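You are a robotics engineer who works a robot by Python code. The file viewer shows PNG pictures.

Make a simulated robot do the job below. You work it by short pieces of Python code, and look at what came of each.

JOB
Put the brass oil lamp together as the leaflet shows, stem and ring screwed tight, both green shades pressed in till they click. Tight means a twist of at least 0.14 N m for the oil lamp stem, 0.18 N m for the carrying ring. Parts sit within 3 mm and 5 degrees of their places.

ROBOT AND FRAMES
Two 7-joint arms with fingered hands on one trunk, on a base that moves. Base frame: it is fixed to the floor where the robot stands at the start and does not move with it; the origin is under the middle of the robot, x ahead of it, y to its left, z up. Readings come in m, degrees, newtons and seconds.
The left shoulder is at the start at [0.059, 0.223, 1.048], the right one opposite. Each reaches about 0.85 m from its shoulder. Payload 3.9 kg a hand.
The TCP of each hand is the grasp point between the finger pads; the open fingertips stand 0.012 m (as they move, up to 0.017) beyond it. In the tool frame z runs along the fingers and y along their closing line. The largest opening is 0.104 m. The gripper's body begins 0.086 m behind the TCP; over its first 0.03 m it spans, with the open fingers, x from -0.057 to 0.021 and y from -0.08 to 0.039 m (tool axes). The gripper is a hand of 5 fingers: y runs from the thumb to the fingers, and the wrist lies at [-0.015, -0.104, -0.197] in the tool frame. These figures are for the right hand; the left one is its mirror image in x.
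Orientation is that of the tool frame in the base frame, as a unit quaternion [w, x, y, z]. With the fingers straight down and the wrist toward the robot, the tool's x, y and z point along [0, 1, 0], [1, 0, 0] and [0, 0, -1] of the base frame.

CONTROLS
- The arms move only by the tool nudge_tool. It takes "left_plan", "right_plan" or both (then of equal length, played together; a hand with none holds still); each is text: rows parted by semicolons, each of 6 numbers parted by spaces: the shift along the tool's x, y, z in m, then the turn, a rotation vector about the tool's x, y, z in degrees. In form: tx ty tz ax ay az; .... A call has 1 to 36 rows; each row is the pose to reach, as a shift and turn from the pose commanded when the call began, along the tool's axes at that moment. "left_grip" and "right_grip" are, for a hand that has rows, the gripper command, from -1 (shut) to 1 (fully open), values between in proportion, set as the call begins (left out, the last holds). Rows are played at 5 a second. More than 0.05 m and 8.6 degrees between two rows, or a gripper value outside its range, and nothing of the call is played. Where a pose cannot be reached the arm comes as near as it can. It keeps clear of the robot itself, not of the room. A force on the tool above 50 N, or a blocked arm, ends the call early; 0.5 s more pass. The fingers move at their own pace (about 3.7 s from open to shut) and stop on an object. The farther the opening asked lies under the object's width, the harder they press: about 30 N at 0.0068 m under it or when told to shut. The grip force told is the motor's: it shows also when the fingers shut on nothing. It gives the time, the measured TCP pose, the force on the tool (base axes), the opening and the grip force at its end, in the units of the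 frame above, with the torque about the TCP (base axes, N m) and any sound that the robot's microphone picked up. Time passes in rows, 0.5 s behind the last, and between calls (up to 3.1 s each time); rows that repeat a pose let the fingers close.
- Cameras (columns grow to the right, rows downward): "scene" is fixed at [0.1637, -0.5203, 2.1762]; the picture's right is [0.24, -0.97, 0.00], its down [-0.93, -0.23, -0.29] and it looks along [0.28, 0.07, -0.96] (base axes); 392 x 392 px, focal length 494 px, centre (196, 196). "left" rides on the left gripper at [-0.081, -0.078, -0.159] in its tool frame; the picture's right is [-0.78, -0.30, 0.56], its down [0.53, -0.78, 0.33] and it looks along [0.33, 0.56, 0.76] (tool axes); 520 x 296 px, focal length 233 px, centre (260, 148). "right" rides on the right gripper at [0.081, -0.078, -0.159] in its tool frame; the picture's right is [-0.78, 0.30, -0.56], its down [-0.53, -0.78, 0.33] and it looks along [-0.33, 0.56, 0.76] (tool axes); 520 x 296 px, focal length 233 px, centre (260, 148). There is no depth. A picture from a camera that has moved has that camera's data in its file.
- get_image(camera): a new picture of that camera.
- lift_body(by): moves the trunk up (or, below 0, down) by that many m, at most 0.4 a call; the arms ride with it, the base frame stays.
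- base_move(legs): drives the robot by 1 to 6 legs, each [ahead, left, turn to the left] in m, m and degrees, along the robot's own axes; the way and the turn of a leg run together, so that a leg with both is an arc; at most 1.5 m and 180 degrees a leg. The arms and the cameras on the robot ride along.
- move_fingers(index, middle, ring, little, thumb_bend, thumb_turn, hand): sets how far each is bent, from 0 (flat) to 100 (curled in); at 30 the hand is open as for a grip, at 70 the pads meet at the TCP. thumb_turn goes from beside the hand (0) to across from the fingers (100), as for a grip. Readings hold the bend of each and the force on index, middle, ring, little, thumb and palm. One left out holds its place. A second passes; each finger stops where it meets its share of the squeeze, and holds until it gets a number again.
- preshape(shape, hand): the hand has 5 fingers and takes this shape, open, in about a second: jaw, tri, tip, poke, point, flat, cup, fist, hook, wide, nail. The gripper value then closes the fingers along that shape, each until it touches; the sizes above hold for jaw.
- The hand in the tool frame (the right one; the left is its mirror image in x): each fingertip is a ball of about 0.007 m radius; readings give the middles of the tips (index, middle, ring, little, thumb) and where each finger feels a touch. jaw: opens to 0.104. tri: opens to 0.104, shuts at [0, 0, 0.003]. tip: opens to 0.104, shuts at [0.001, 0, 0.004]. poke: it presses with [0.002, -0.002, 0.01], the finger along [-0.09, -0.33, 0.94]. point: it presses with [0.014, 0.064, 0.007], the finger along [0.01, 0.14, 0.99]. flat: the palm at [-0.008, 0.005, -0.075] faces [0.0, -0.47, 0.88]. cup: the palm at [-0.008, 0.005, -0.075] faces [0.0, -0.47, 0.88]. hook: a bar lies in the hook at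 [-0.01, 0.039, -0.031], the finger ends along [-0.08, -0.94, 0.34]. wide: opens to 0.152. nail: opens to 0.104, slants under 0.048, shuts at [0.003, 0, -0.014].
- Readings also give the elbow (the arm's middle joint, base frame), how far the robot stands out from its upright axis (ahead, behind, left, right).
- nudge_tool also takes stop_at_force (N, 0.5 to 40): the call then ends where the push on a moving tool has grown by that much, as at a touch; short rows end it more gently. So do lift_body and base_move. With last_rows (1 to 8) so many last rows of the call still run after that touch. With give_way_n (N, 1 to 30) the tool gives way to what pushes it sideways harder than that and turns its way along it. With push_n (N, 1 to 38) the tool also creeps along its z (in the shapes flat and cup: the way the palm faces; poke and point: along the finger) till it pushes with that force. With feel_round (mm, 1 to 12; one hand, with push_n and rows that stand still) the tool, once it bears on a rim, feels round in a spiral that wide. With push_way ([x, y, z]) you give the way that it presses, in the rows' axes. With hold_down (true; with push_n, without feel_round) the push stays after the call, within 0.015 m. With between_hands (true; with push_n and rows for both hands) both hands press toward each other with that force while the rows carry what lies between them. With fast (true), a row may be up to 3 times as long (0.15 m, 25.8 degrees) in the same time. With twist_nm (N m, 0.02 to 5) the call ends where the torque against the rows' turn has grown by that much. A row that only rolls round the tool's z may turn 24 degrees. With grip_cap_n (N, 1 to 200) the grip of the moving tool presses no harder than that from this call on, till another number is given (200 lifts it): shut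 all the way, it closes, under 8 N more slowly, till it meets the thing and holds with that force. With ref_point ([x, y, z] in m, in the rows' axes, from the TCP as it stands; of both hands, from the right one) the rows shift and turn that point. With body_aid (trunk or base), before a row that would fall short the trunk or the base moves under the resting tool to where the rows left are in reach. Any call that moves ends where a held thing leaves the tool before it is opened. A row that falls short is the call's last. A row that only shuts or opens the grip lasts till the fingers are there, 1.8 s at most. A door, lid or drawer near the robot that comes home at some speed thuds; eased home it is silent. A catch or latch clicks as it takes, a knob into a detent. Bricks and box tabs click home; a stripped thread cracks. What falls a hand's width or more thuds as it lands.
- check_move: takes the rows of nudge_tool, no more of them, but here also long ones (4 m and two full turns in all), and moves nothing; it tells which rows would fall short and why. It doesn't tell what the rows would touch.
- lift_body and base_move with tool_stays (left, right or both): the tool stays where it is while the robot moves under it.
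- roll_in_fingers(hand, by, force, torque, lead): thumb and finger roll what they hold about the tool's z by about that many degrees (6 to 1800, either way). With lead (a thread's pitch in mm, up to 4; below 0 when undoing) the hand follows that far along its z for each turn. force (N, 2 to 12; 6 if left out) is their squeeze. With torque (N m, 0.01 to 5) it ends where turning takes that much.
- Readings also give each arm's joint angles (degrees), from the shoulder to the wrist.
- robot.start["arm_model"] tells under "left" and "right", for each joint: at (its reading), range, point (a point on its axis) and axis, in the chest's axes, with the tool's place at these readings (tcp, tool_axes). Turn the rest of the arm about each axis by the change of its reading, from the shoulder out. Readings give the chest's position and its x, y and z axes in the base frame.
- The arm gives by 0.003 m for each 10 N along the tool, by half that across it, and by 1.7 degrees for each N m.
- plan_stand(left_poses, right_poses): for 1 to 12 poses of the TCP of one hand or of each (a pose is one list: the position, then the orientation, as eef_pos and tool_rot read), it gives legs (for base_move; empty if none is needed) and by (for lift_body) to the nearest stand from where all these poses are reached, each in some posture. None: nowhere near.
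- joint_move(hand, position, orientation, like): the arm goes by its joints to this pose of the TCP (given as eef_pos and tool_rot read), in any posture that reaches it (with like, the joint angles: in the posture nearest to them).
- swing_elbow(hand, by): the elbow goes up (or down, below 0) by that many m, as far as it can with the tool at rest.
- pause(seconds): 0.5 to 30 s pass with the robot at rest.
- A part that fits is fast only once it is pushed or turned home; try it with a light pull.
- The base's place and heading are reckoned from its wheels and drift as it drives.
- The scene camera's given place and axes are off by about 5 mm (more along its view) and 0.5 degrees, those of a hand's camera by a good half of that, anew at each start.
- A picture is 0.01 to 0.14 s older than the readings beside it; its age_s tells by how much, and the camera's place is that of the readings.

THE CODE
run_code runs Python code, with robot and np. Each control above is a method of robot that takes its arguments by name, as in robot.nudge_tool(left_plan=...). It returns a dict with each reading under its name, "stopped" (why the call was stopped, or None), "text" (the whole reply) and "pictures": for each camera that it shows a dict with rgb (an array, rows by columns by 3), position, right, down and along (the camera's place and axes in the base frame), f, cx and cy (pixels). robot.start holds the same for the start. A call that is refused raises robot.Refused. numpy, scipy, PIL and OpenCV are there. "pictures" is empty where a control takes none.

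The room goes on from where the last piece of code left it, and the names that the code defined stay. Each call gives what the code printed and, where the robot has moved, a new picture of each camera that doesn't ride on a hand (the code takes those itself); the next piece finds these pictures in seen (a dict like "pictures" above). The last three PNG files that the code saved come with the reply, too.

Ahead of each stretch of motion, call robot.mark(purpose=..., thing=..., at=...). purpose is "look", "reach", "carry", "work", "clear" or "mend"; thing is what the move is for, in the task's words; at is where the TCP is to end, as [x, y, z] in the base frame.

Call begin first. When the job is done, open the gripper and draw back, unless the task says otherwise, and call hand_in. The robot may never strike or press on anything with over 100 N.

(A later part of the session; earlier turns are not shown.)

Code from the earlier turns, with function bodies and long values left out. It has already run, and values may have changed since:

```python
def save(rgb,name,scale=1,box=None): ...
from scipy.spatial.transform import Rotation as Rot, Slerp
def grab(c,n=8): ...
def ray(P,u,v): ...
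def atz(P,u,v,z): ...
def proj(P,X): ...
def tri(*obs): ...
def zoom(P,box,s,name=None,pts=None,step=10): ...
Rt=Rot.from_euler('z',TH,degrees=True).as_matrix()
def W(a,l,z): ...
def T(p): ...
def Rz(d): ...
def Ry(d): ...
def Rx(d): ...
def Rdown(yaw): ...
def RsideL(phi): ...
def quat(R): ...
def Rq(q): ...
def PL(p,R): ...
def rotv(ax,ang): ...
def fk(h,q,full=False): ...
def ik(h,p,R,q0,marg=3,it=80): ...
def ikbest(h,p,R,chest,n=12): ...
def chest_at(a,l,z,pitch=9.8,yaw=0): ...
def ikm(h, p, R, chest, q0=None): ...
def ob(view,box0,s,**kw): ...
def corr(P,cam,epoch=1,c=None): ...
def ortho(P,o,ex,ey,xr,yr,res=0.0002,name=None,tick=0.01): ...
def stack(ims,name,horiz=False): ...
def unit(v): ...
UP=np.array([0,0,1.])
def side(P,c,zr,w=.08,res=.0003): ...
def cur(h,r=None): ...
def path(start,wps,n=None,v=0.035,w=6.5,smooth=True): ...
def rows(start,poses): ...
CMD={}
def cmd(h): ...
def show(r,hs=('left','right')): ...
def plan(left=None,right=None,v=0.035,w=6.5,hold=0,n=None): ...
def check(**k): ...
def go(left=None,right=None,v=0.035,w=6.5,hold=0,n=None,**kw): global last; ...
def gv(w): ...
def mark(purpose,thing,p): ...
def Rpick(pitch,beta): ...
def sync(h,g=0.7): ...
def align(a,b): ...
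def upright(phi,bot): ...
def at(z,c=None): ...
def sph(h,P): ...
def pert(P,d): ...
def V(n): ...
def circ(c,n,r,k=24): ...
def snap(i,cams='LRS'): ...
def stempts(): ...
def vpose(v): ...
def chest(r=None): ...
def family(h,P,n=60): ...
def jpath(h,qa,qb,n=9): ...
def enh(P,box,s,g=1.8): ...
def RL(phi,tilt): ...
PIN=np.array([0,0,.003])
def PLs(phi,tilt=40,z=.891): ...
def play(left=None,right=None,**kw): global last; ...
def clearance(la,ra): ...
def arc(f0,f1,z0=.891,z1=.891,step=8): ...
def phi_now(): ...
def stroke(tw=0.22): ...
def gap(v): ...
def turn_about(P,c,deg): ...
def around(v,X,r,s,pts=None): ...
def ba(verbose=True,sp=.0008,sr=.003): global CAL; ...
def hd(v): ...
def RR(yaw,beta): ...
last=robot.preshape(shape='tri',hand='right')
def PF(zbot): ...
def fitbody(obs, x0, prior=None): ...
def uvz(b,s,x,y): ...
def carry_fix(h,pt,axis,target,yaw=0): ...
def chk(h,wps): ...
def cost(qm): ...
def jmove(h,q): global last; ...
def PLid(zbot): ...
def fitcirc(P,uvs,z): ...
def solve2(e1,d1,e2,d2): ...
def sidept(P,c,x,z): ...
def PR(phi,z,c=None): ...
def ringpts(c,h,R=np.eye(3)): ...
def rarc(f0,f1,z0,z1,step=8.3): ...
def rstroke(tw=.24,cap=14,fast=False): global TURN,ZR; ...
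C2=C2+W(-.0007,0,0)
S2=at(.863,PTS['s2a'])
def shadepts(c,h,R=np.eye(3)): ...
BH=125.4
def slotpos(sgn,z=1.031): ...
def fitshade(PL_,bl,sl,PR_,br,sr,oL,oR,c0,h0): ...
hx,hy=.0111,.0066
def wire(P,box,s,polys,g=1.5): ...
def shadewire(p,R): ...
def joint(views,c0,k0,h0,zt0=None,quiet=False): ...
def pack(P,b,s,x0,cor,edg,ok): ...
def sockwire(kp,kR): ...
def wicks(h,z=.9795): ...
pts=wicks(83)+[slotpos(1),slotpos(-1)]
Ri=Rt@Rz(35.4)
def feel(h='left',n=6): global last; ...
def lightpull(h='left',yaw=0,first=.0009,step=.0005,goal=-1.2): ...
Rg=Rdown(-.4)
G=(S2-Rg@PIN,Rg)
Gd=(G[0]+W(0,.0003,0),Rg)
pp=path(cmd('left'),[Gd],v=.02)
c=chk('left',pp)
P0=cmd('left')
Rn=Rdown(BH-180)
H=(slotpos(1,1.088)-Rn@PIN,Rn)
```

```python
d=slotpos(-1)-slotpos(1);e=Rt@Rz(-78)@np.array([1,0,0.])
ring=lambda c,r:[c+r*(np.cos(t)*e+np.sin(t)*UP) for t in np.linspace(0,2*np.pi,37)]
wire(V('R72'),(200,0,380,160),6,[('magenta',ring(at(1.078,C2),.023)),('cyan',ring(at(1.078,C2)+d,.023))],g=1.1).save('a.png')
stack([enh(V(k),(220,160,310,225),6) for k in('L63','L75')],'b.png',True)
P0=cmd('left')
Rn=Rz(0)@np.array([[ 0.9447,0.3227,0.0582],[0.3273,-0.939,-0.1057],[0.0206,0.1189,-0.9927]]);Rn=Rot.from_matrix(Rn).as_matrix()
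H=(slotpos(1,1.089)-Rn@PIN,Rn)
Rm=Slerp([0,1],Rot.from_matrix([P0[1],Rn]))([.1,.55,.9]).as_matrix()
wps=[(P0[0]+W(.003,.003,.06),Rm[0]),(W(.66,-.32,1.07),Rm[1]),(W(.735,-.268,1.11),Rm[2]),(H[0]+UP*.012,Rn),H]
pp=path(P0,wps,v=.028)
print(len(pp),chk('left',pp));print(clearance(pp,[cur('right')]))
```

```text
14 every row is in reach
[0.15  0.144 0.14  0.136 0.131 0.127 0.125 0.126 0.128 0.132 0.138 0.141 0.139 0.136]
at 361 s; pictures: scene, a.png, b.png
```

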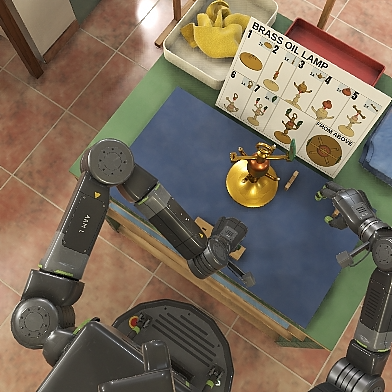

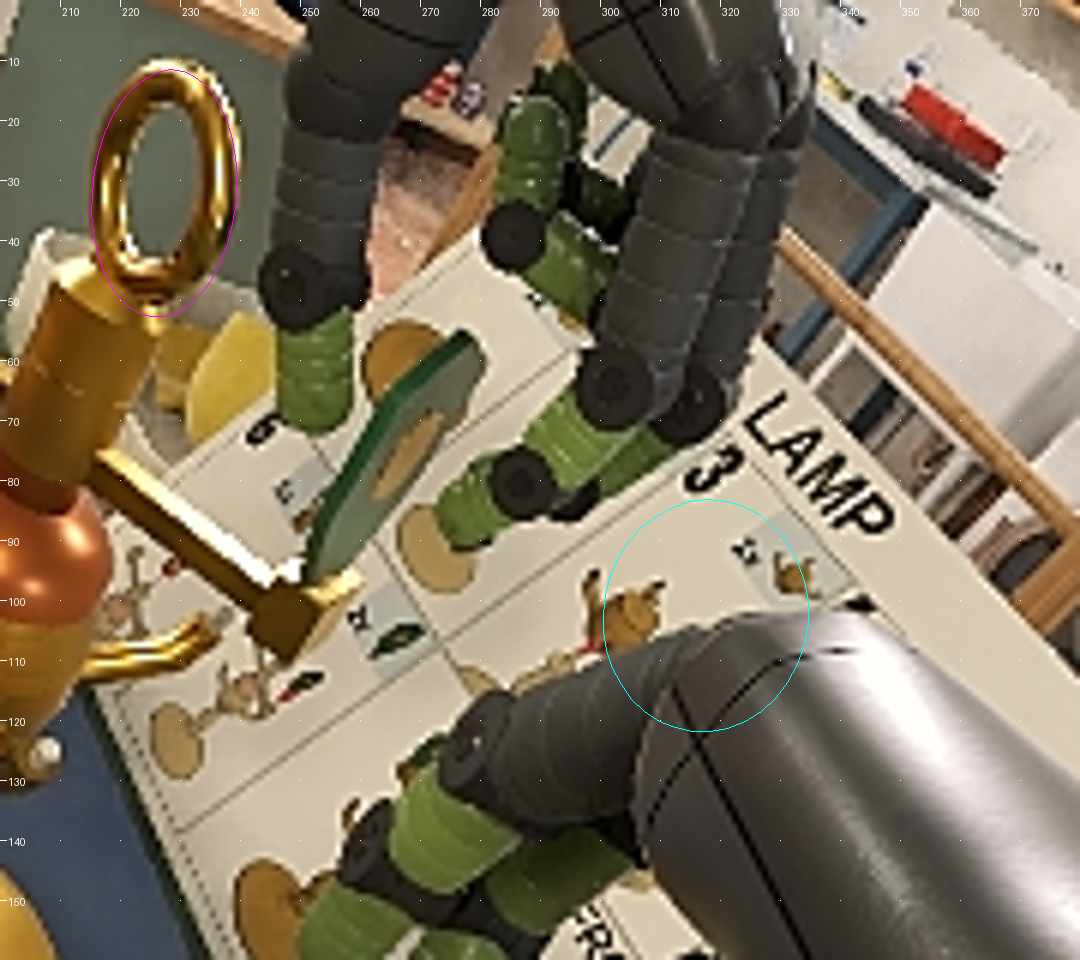

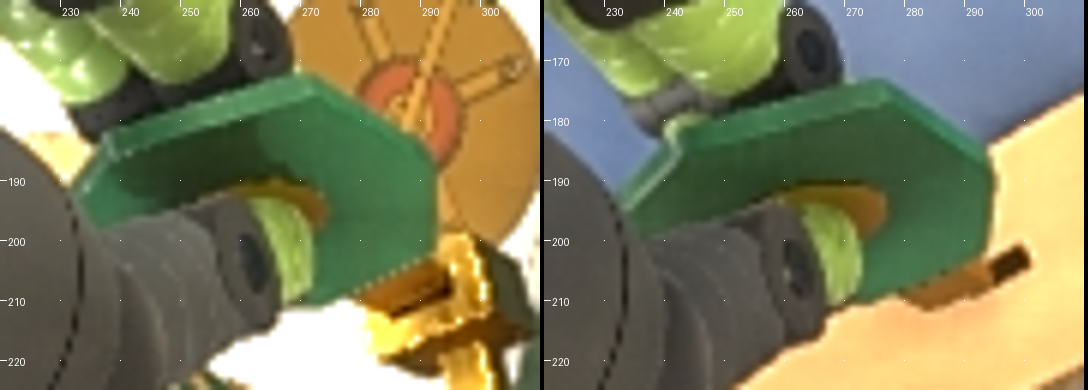

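```python
Rn=Slerp([0,1],Rot.from_matrix([Rdown(BH-180),Rn]))([.6]).as_matrix()[0]
H=(slotpos(1,1.088)-Rn@PIN,Rn)
Rm=Slerp([0,1],Rot.from_matrix([P0[1],Rn]))([.1,.55,.9]).as_matrix()
wps=[(P0[0]+W(.003,.003,.06),Rm[0]),(W(.66,-.32,1.07),Rm[1]),(W(.735,-.266,1.11),Rm[2]),(H[0]+UP*.012,Rn),H]
pp=path(P0,wps,v=.024)
play(left=pp+[H])
snap(76,'LRS')
sk=sockwire(slotpos(1),Ri)
wire(V('L76'),(220,160,320,235),11,[],g=1.4).save('a.png')
wire(V('R76'),(140,0,220,60),13,[],g=1.3).save('b.png')
zoom(V('R76'),(100,0,330,200),4,'c.png',step=50)
```

```text
t 365.1 stopped: None chest [ 0.1753 -0.398   1.2078]
   left_touch : [[-0.0096, 0.002, 0.0043], [0.0061, 0.0014, 0.0022], None, None, [-0.0016, -0.0028, 0.0034]]
   left joints allow a turn about the tool's z of : [80.0, -180.0]
left [ 0.7639 -0.2645  1.09  ] F [ 1.3 -0.1 -0.1] M [0.01 0.03 0.  ] w 0.0001 gf 24.1 [11.4, 10.8, 0.0, 0.0, 22.1, 0.0] q [108.6, 42.0, -103.6, 86.0, 109.8, -48.2, -11.7]
    off cmd mm [-0.4  2.6 -1. ] deg [-0.2 -0.2  0.5]
at 365 s; pictures: scene, a.png, b.png, c.png
```

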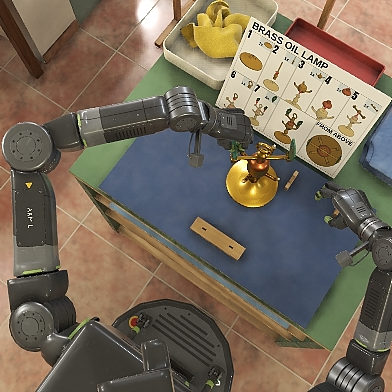

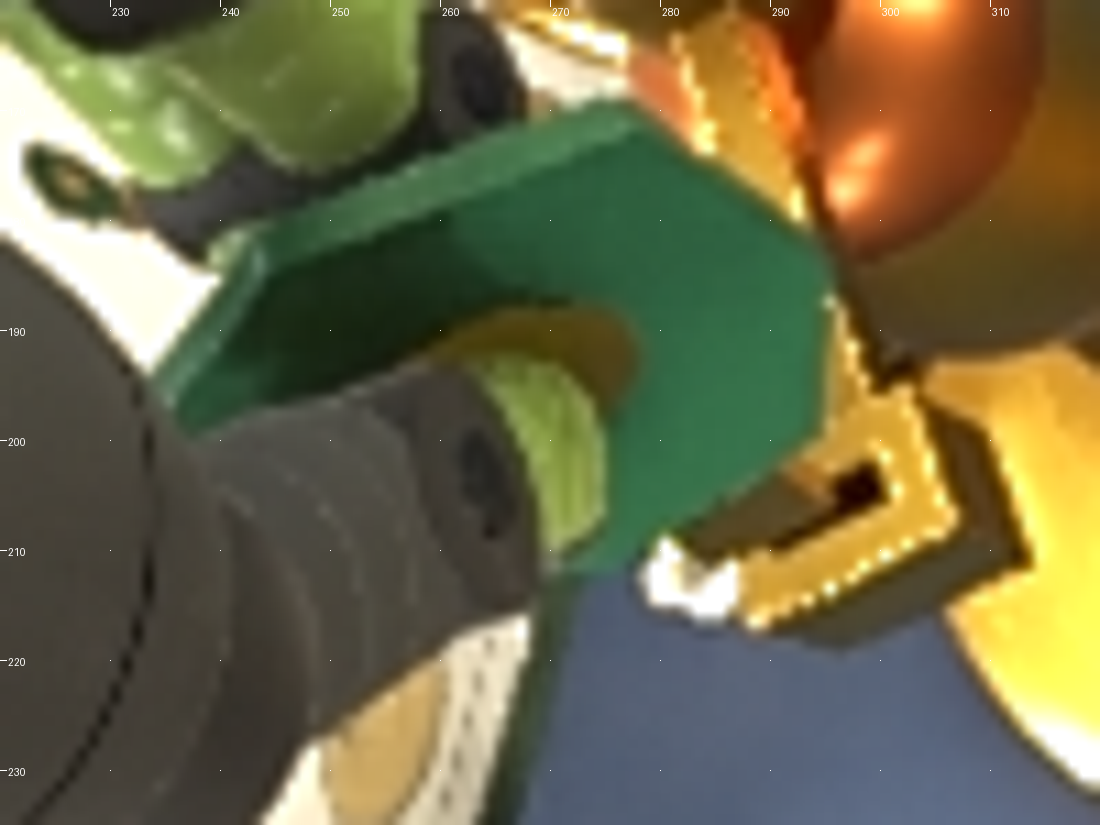

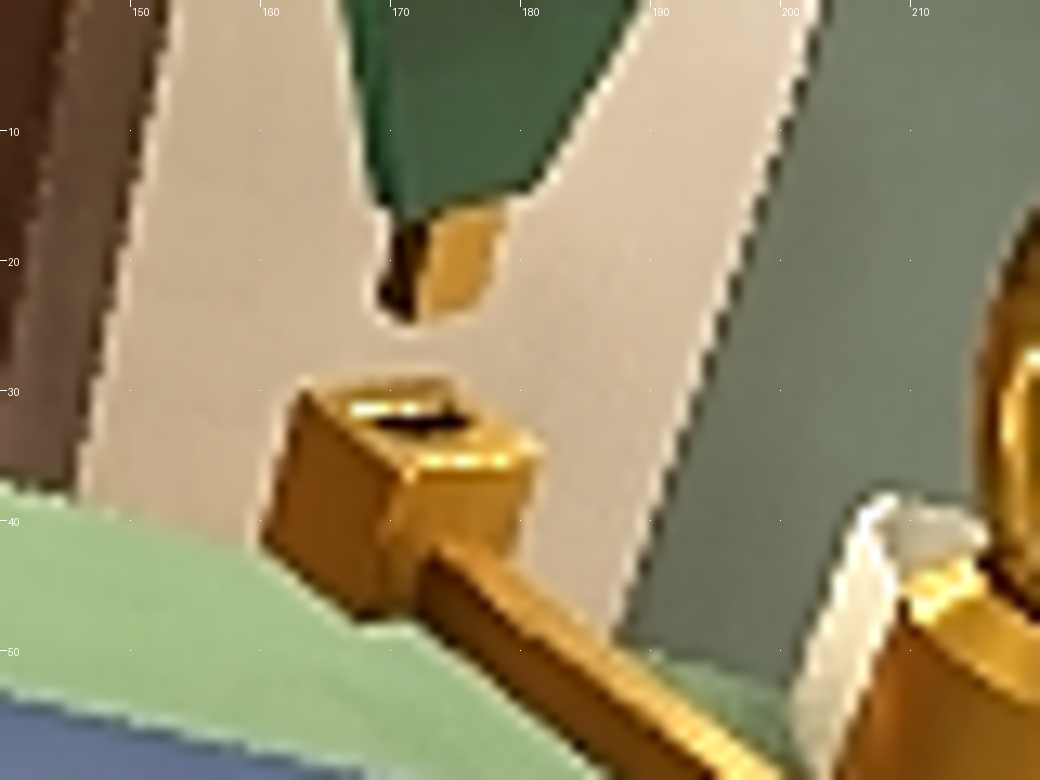

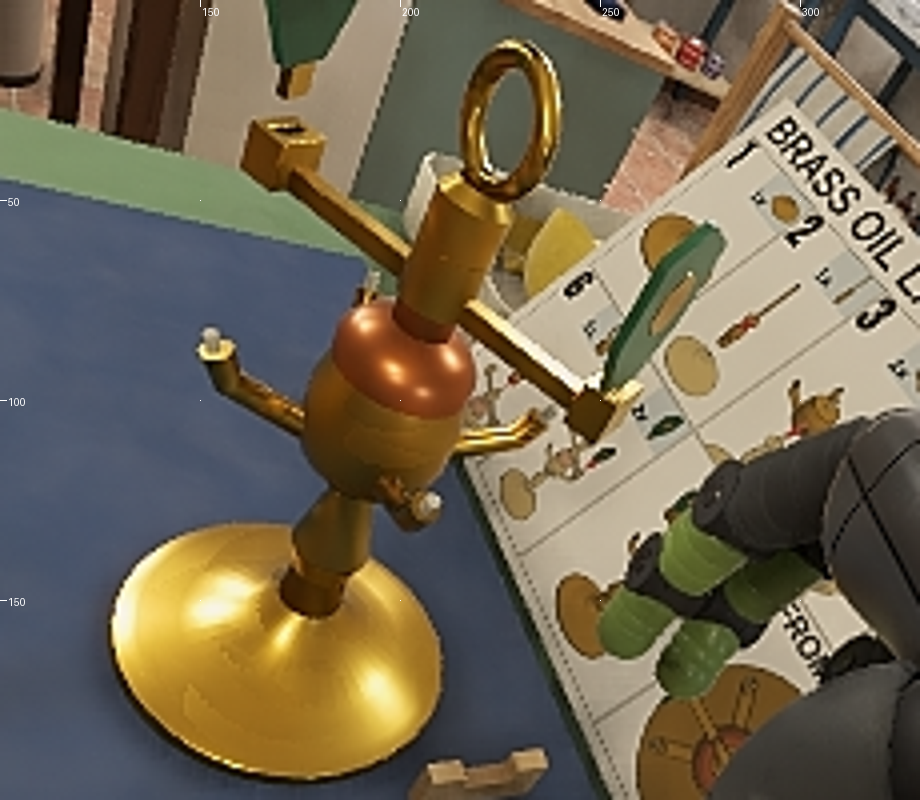

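```python
bl=(220,160,320,235);br=(140,0,220,60)
vl=pack(V('L76'),bl,11,0,{'a+':(262,275),'t+':(632,137),'t-':(614,98),'b+':(822,442),'B+':(620,570),'k+':(830,510)},
 {'a-t-':[(350,192),(450,155),(550,118)],'a+t+':[(350,240),(450,200),(550,163)],'t-m-':[(680,143),(770,207)],'m+b+':[(830,320),(825,400)],'b+B+':[(770,473),(680,527)],'a-T-':[(205,300),(165,360)],'B+M+':[(560,578),(600,574)]},
 [((-hx,hy,0),(958,520)),((hx,hy,0),(757,630)),((-hx,-hy,0),(907,388))])
vr=pack(V('R76'),br,13,0,{'b+':(378,205),'b-':(405,224),'B-':(535,190),'k+':(378,305),'k-':(413,326),'K-':(485,308)},
 {'m+b+':[(341,10),(360,110)],'M-B-':[(635,10),(585,100)]},
 [((-hx,hy,0),(302,388)),((-hx,-hy,0),(405,473)),((hx,-hy,0),(540,452)),((hx,hy,0),(445,378))])
sp,sR,tab,kp,kR,sh=joint([vl,vr],cur('left')[0],slotpos(1),35.4,-.044)
stack([wire(V('L76'),bl,8,shadewire(sp,sR)+sockwire(kp,kR),g=1.3),wire(V('R76'),(150,0,200,50),12,shadewire(sp+sh,sR)+sockwire(kp+sh,kR),g=1.2)],'a.png',True)
print(T(slotpos(1)),cur('left')[1].T@(sp-cur('left')[0]))
```

```text
heading 42.5 socket 35.9 [ 0.7641 -0.2682  1.0316] lean (len,thick) [-2.5 -1.7] sd [0.6 0.3 0.4] tab off mm [ 1.1  3.5 11.5] zt -0.0445 shift [-0.1  0.3  0.1]
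{(0, 'a+'): [1.1, 0.3], (0, 't-'): [-0.3, -0.9], (0, 'B+'): [-1.0, 0.5], (0, 'k+'): [0.8, -1.0], (0, (0.0111, 0.0066, 0)): [-1.0, -0.6]}
[ 0.7645 -0.2672  1.031 ] [-0.003   0.0007  0.0025]
at 365 s; pictures: a.png
```

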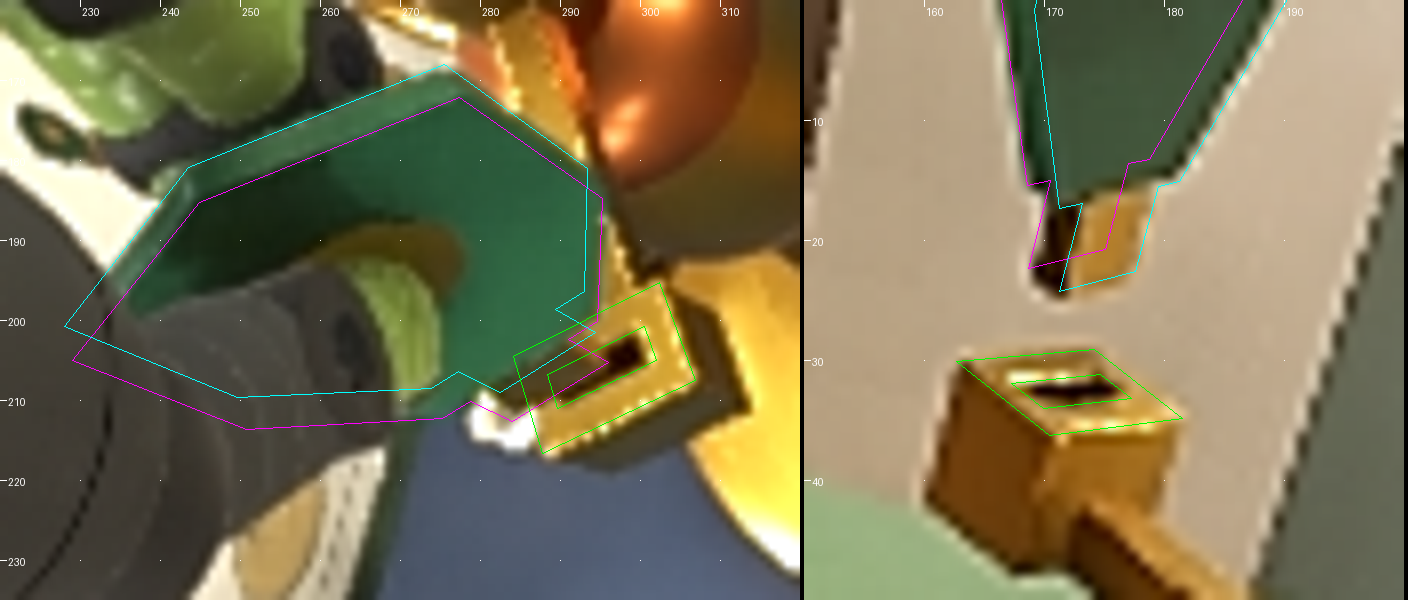

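```python
CMD['left']=cur('left')
P1=carry_fix('left',tab,sR[:,2],kp+UP*.003,yaw=-6.8)
mark('carry','second green shade',P1[0])
play(left=path(cmd('left'),[P1],n=3)+[P1])
snap(77,'LR')
wire(V('L77'),bl,11,[],g=1.4).save('a.png')
wire(V('R77'),br,13,[],g=1.3).save('b.png')
```

```text
t 366.1 stopped: None chest [ 0.1756 -0.398   1.2078]
   left_touch : [[-0.0087, 0.0017, 0.0035], [0.0081, 0.0009, 0.0023], None, None, [-0.0015, -0.0027, 0.0036]]
   left joints allow a turn about the tool's z of : [70.0, -180.0]
left [ 0.7664 -0.2664  1.0817] F [ 0.5 -1.  -0.3] M [ 0.04 -0.01 -0.02] w 0.0001 gf 24.1 [12.1, 10.8, 0.0, 0.0, 23.0, 0.0] q [103.1, 41.3, -98.3, 80.4, 117.7, -51.9, -25.3]
    off cmd mm [ 0.3 -0.6  0.3] deg [ 0.   0.2 -0.4]
at 366 s; pictures: scene, a.png, b.png
```

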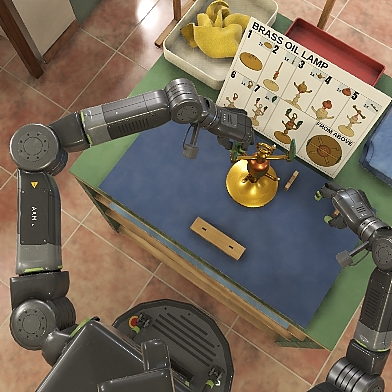

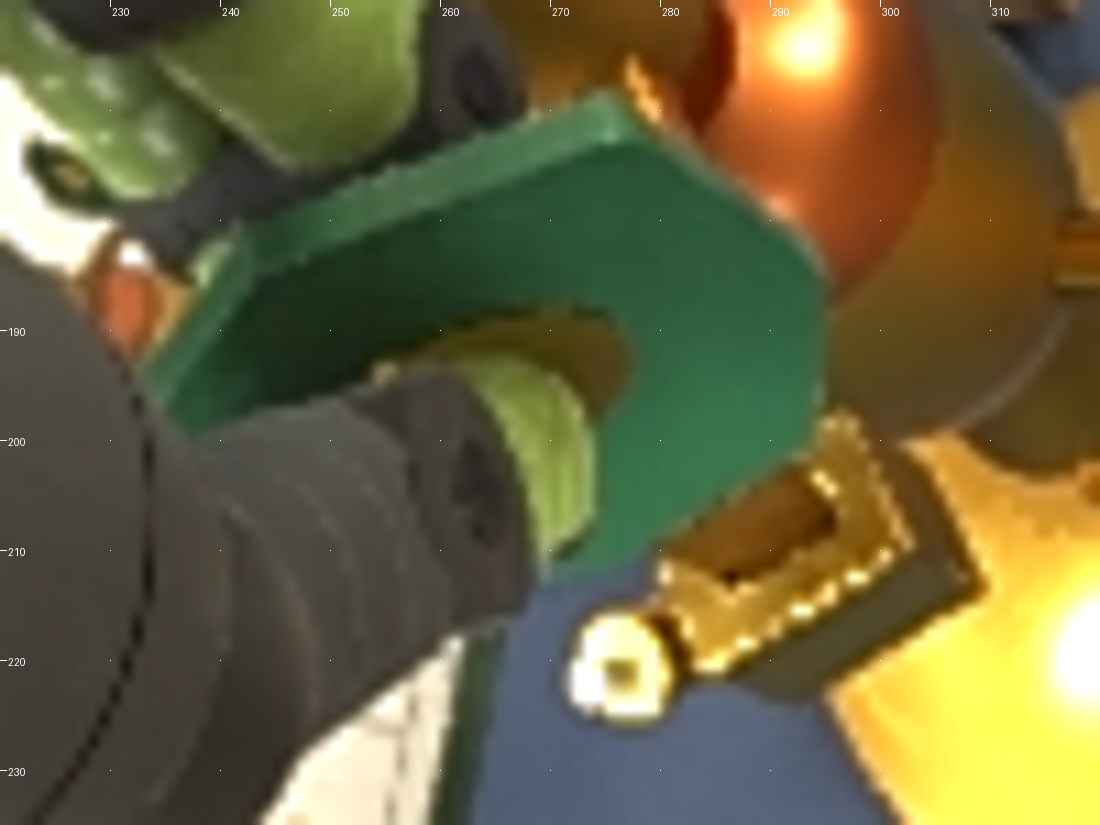

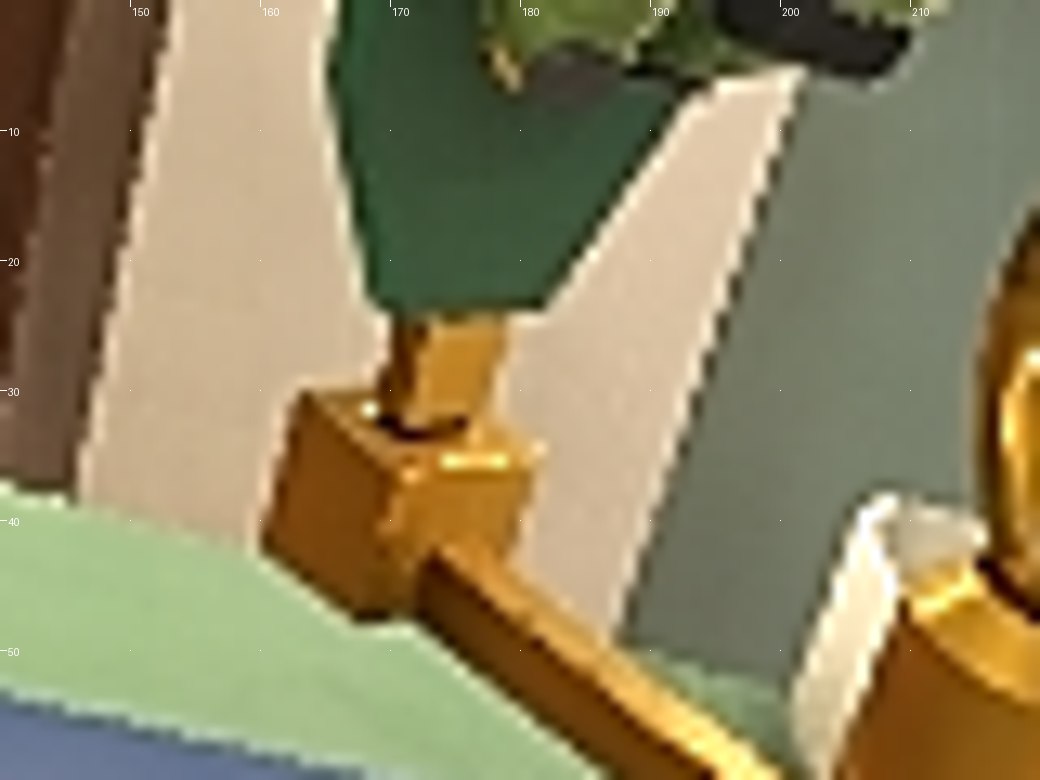

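```python
vl=pack(V('L77'),bl,11,0,{'a+':(254,277),'t+':(624,140),'t-':(606,94),'b+':(815,445),'B+':(618,568),'k+':(834,514),'K+':(712,577)},
 {'a-t-':[(350,187),(450,150),(550,113)],'a+t+':[(350,240),(450,203),(550,163)],'t-m-':[(680,140),(770,212)],'m+b+':[(826,320),(820,400)],'b+B+':[(770,475),(680,528)],'a-T-':[(200,300),(160,358)],'B+M+':[(560,577),(600,572)]},
 [((-hx,hy,0),(912,550)),((hx,hy,0),(708,675)),((-hx,-hy,0),(850,413))])
vr=pack(V('R77'),br,13,0,{'b+':(370,295),'b-':(398,318),'B-':(542,308),'k+':(380,405),'k-':(412,425),'K-':(488,415),'m+':(328,68)},
 {'m+b+':[(341,140),(358,230)],'M-B-':[(665,125),(590,235)]},
 [((-hx,hy,0),(302,388)),((-hx,-hy,0),(405,473)),((hx,-hy,0),(540,452))])
sp,sR,tab,kp,kR,sh=joint([vl,vr],cur('left')[0],slotpos(1),35.4,-.044)
stack([wire(V('L77'),bl,8,shadewire(sp,sR)+sockwire(kp,kR),g=1.3),wire(V('R77'),(150,0,200,50),12,shadewire(sp+sh,sR)+sockwire(kp+sh,kR),g=1.2)],'a.png',True)
```

```text
heading 35.4 socket 35.6 [ 0.7636 -0.2676  1.0312] lean (len,thick) [ 0.3 -0.3] sd [0.6 0.3 0.4] tab off mm [-0.9 -1.   3.1] zt -0.0446 shift [ 0.7 -0.   0.5]
{(0, 'a+'): [1.2, 0.2], (0, 'B+'): [-1.0, 0.7], (0, 'k+'): [0.4, -1.4], (1, 'k+'): [-0.8, -0.9], (1, 'k-'): [-1.0, -0.5]}
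at 366 s; pictures: a.png
```

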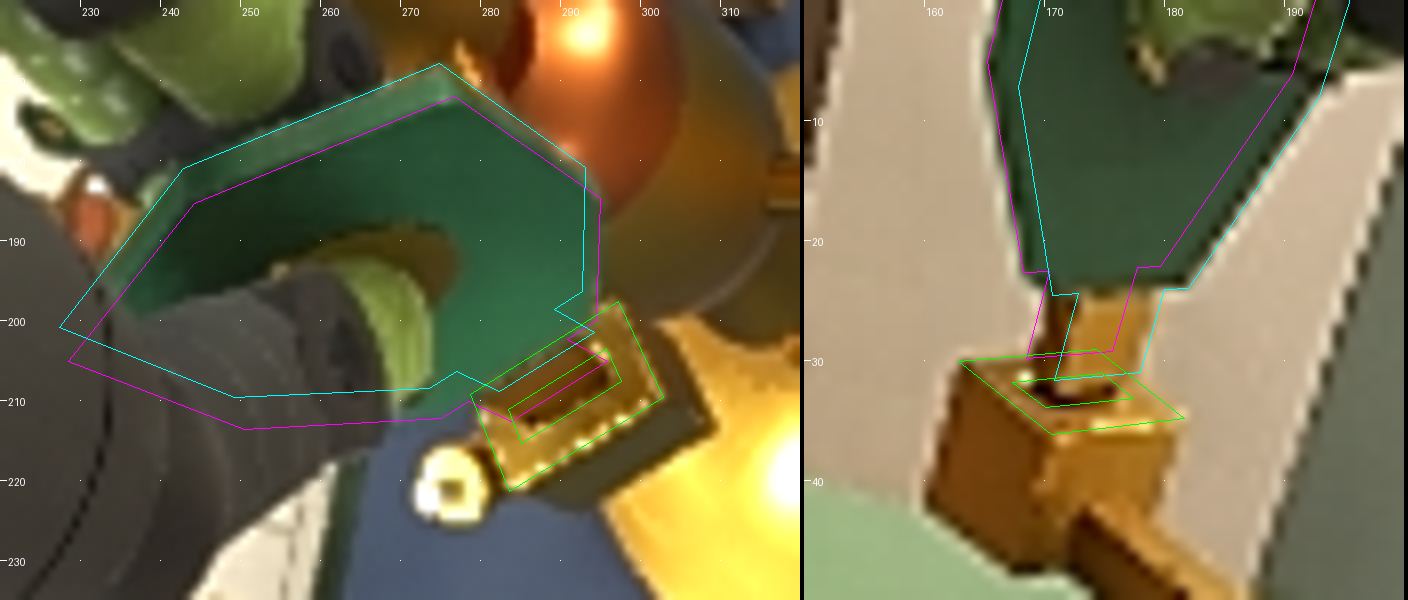

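```python
P0=cur('left');CMD['left']=P0
dl=kR@np.array([.0008,.0008,0])
mark('work','second green shade',P0[0]+dl-UP*.013)
play(left=[(P0[0]+dl-UP*z,P0[1]) for z in (.0004,.0012,.002,.003,.004,.0055,.007,.008,.008,.008)],stop_at_force=4)
snap(78,'LR')
stack([wire(V('L78'),bl,8,[],g=1.3),wire(V('R78'),(150,0,200,50),12,[],g=1.2)],'a.png',True)
```

```text
t 368.4 stopped: None chest [ 0.1752 -0.3982  1.2078]
   left_mean force : [-0.91, -1.0, 0.47]
   left_touch : [[-0.0062, 0.0005, 0.0037], [0.0069, 0.0006, 0.0036], None, None, [-0.0003, -0.0028, 0.003]]
   right_mean force : [-0.36, -0.41, -0.05]
   left joints allow a turn about the tool's z of : [70.0, -180.0]
left [ 0.7665 -0.2655  1.0738] F [-0.1 -0.9  0.2] M [-0.05  0.01  0.03] w 0.0001 gf 23.6 [11.8, 11.4, 0.1, 0.1, 22.1, 0.0] q [102.1, 41.6, -98.2, 80.5, 117.3, -51.2, -25.6]
    off cmd mm [-0.1 -0.2  0.1] deg [-0.1  0.1  0.1]
at 368 s; pictures: scene, a.png
```

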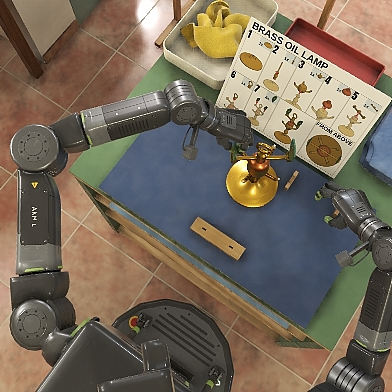

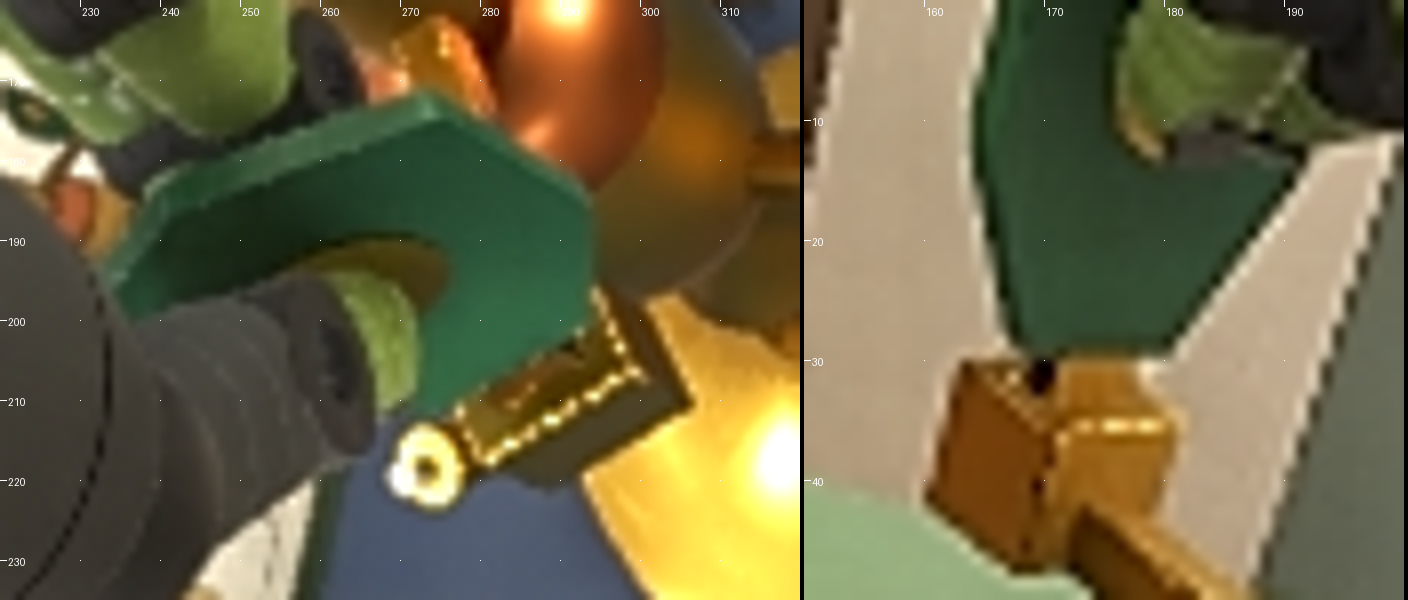

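```python
P0=cur('left');CMD['left']=P0;Pin=P0
n=11
play(left=[turn_about((P0[0]-UP*.001*min(1,(i+1)/4),P0[1]),C2,2.9*(i+1)/n) for i in range(n)],stop_at_force=2.0)
tg=Rt@Rz(BH+90)@np.array([1,0,0.])
print('tangent move mm',(cur('left')[0]-P0[0])@tg*1000,'F',np.array(last['left_contact_force'])@tg)
snap(79,'LRS')
stack([wire(V('L79'),bl,8,[],g=1.3),wire(V('R79'),(150,0,200,50),12,[],g=1.2)],'a.png',True)
zoom(V('R79'),(140,0,290,150),7,'b.png',pts=pts)
zoom(V('S79'),(220,130,310,210),12,'c.png',pts=pts)
```

```text
t 370.2 stopped: stopped in row 7 (left hand): the force on the tool changed by as much as was asked; the commanded pose now lies on the row's line, as far along as the tool got chest [ 0.1752 -0.3981  1.2078]
   left_touch : [[-0.0052, 0.002, 0.0035], [0.0096, 0.0012, 0.0033], None, None, [0.0019, -0.0034, 0.0029]]
   left joints allow a turn about the tool's z of : [70.0, -180.0]
   stopped in row 7 (left hand) : the force on the tool changed by as much as was asked; the commanded pose now lies on the row's line, as far along as the tool got
left [ 0.7664 -0.2661  1.0726] F [-1.3 -0.7  0.3] M [-0.06  0.01 -0.03] w 0.0001 gf 23.9 [11.4, 9.0, 0.0, 0.0, 20.5, 0.2] q [102.5, 41.9, -98.8, 81.6, 115.9, -50.3, -23.4]
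    off cmd mm [ 2.8  1.4 -0.2] deg [ 0.1  0.  -1.7]
tangent move mm 0.4163474302661304 F 1.5019776273715797
at 370 s; pictures: scene, a.png, b.png, c.png
```

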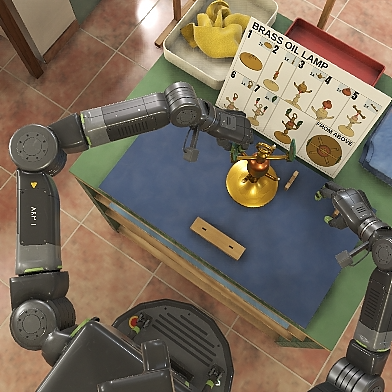

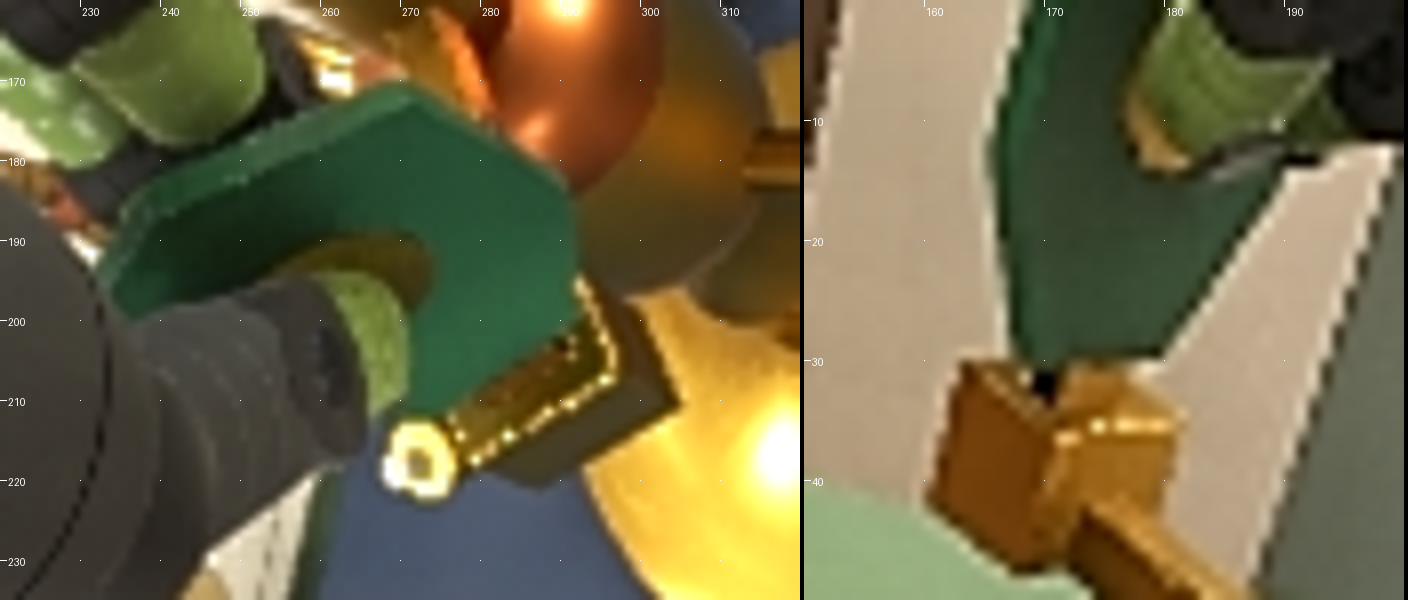

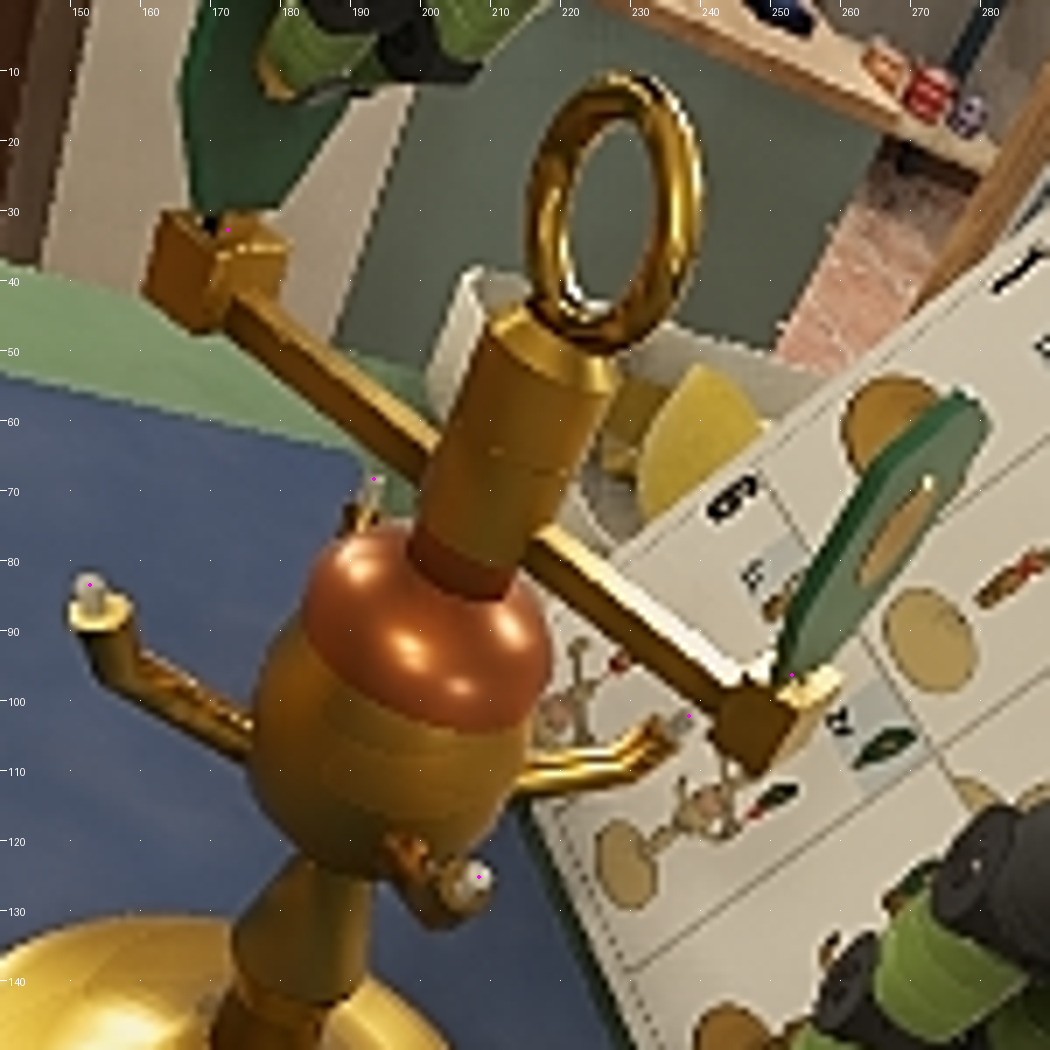

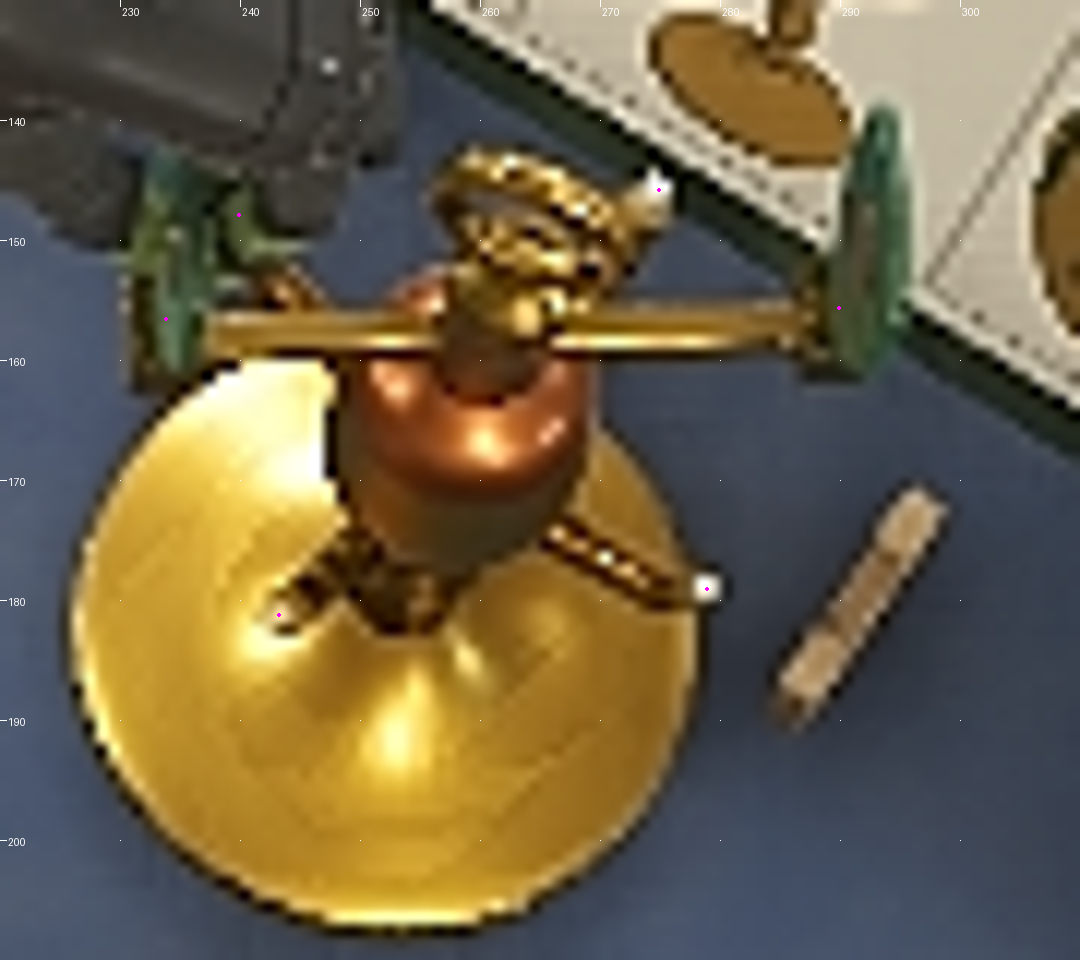

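```python
P0=cur('left');CMD['left']=P0
zs=[.0005,.0013,.0022,.0031,.004,.0047,.0053,.0058,.0062]
mark('work','second green shade',P0[0]-UP*.005)
play(left=[(P0[0]+tg*.0004*min(1,(i+1)/2)-UP*z,Rz(-3.5*min(1,(i+1)/3))@P0[1]) for i,z in enumerate(zs)],stop_at_force=7)
snap(80,'LR')
pl2=shadewire(kp+UP*.034,Ri)+sockwire(kp,Ri)
stack([wire(V('L80'),bl,8,pl2,g=1.3),wire(V('R80'),(150,0,200,50),12,pl2,g=1.2)],'a.png',True)
```

```text
t 372.4 stopped: None chest [ 0.1755 -0.3981  1.2078]
   left_touch : [[-0.0083, 0.0006, 0.0045], [0.0055, 0.0008, 0.0019], None, None, [-0.0002, -0.0025, 0.0032]]
   left joints allow a turn about the tool's z of : [70.0, -190.0]
   heard : snap
left [ 0.7663 -0.2671  1.0684] F [2.9 0.2 4.2] M [ 0.05 -0.    0.06] w 0.0001 gf 23.9 [13.4, 12.4, 0.0, 0.0, 24.6, 0.0] q [100.8, 41.5, -97.1, 80.1, 117.5, -51.8, -28.2]
    off cmd mm [ 0.2 -0.8  2. ] deg [-0.1 -0.5  0.5]
at 372 s; pictures: scene, a.png
```

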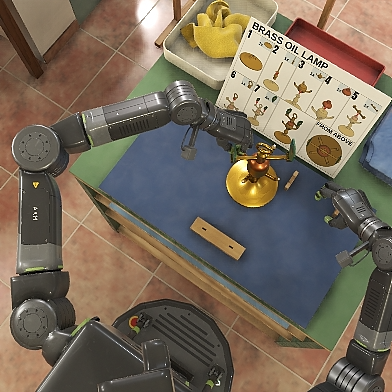

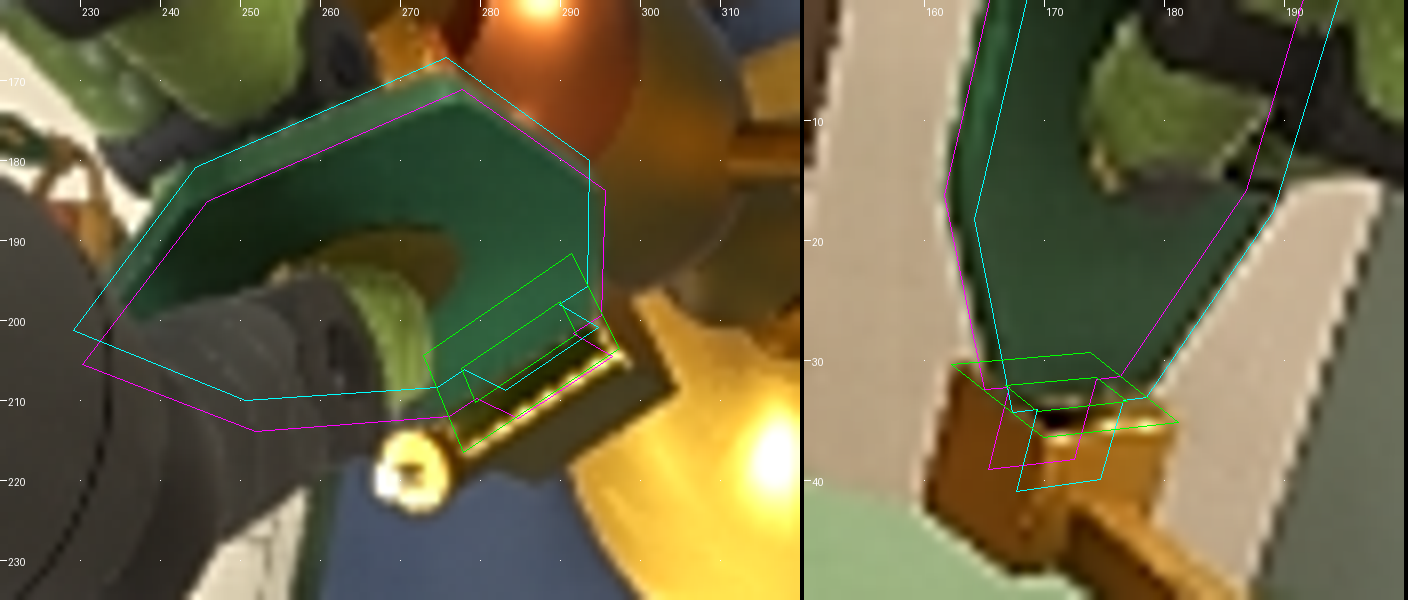

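```python
def lightpull2(first,yaw,goal=-1.1):
    d=first
    for i in range(5):
        P0=cur('left');CMD['left']=P0
        P1=(P0[0]+d,Rz(yaw if i==0 else 0)@P0[1])
        play(left=path(P0,[P1],n=2)+[P1]*2,quiet=True)
        F=np.array(last['left_mean force']);print(last['t'],T(F),T(np.array(last['left_torque'])),last.get('heard'),T(cur('left')[0]))
        if last.get('heard') or last['stopped']: return False
        if F[2]<goal: return True
        d=np.r_[np.clip(F[:2]*.00012,-.0003,.0003),np.clip((F[2]+1.8)/3300,.0004,.0012)]
    return False
mark('work','second green shade',cur('left')[0]+UP*.001)
ok=lightpull2(W(.0008,.0002,.0022),2.0)
if ok:
    P0=cur('left');CMD['left']=P0
    mark('clear','second green shade',P0[0])
    play(left=[(P0[0]-UP*.0005,P0[1])]*4,left_grip=gv(.024))
snap(81,'LRS')
stack([wire(V('L81'),bl,8,pl2,g=1.3),wire(V('R81'),(150,0,200,50),12,pl2,g=1.2)],'a.png',True)
zoom(V('R81'),(140,0,290,150),7,'b.png',pts=pts)
```

```text
373.3 [ 1.294  -0.9847  1.32  ] [0.0316 0.0013 0.03  ] None [ 0.7666 -0.2671  1.0689]
374.2 [ 1.1263 -0.9093 -0.95  ] [ 0.0036 -0.0093  0.    ] None [ 0.7685 -0.2672  1.0688]
375.1 [ 0.9836 -1.2095 -1.48  ] [-0.0022 -0.0222  0.03  ] None [ 0.7686 -0.2672  1.0689]
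t 377.1 stopped: None chest [ 0.1754 -0.398   1.2078]
   left_mean force : [-0.01, 0.0, -0.26]
   right_mean force : [-0.22, 0.03, 0.22]
   left joints allow a turn about the tool's z of : [70.0, -180.0]
left [ 0.7663 -0.2655  1.0697] F [0.2 0.1 0. ] M [-0.02  0.03  0.01] w 0.0245 gf 0.0 [0.1, 0.0, 0.0, 0.1, 0.0, 0.0] q [101.5, 41.7, -97.8, 81.0, 116.2, -50.8, -25.3]
    off cmd mm [-2.3  1.7  1.3] deg [0. 0. 0.]
at 377 s; pictures: scene, a.png, b.png
```

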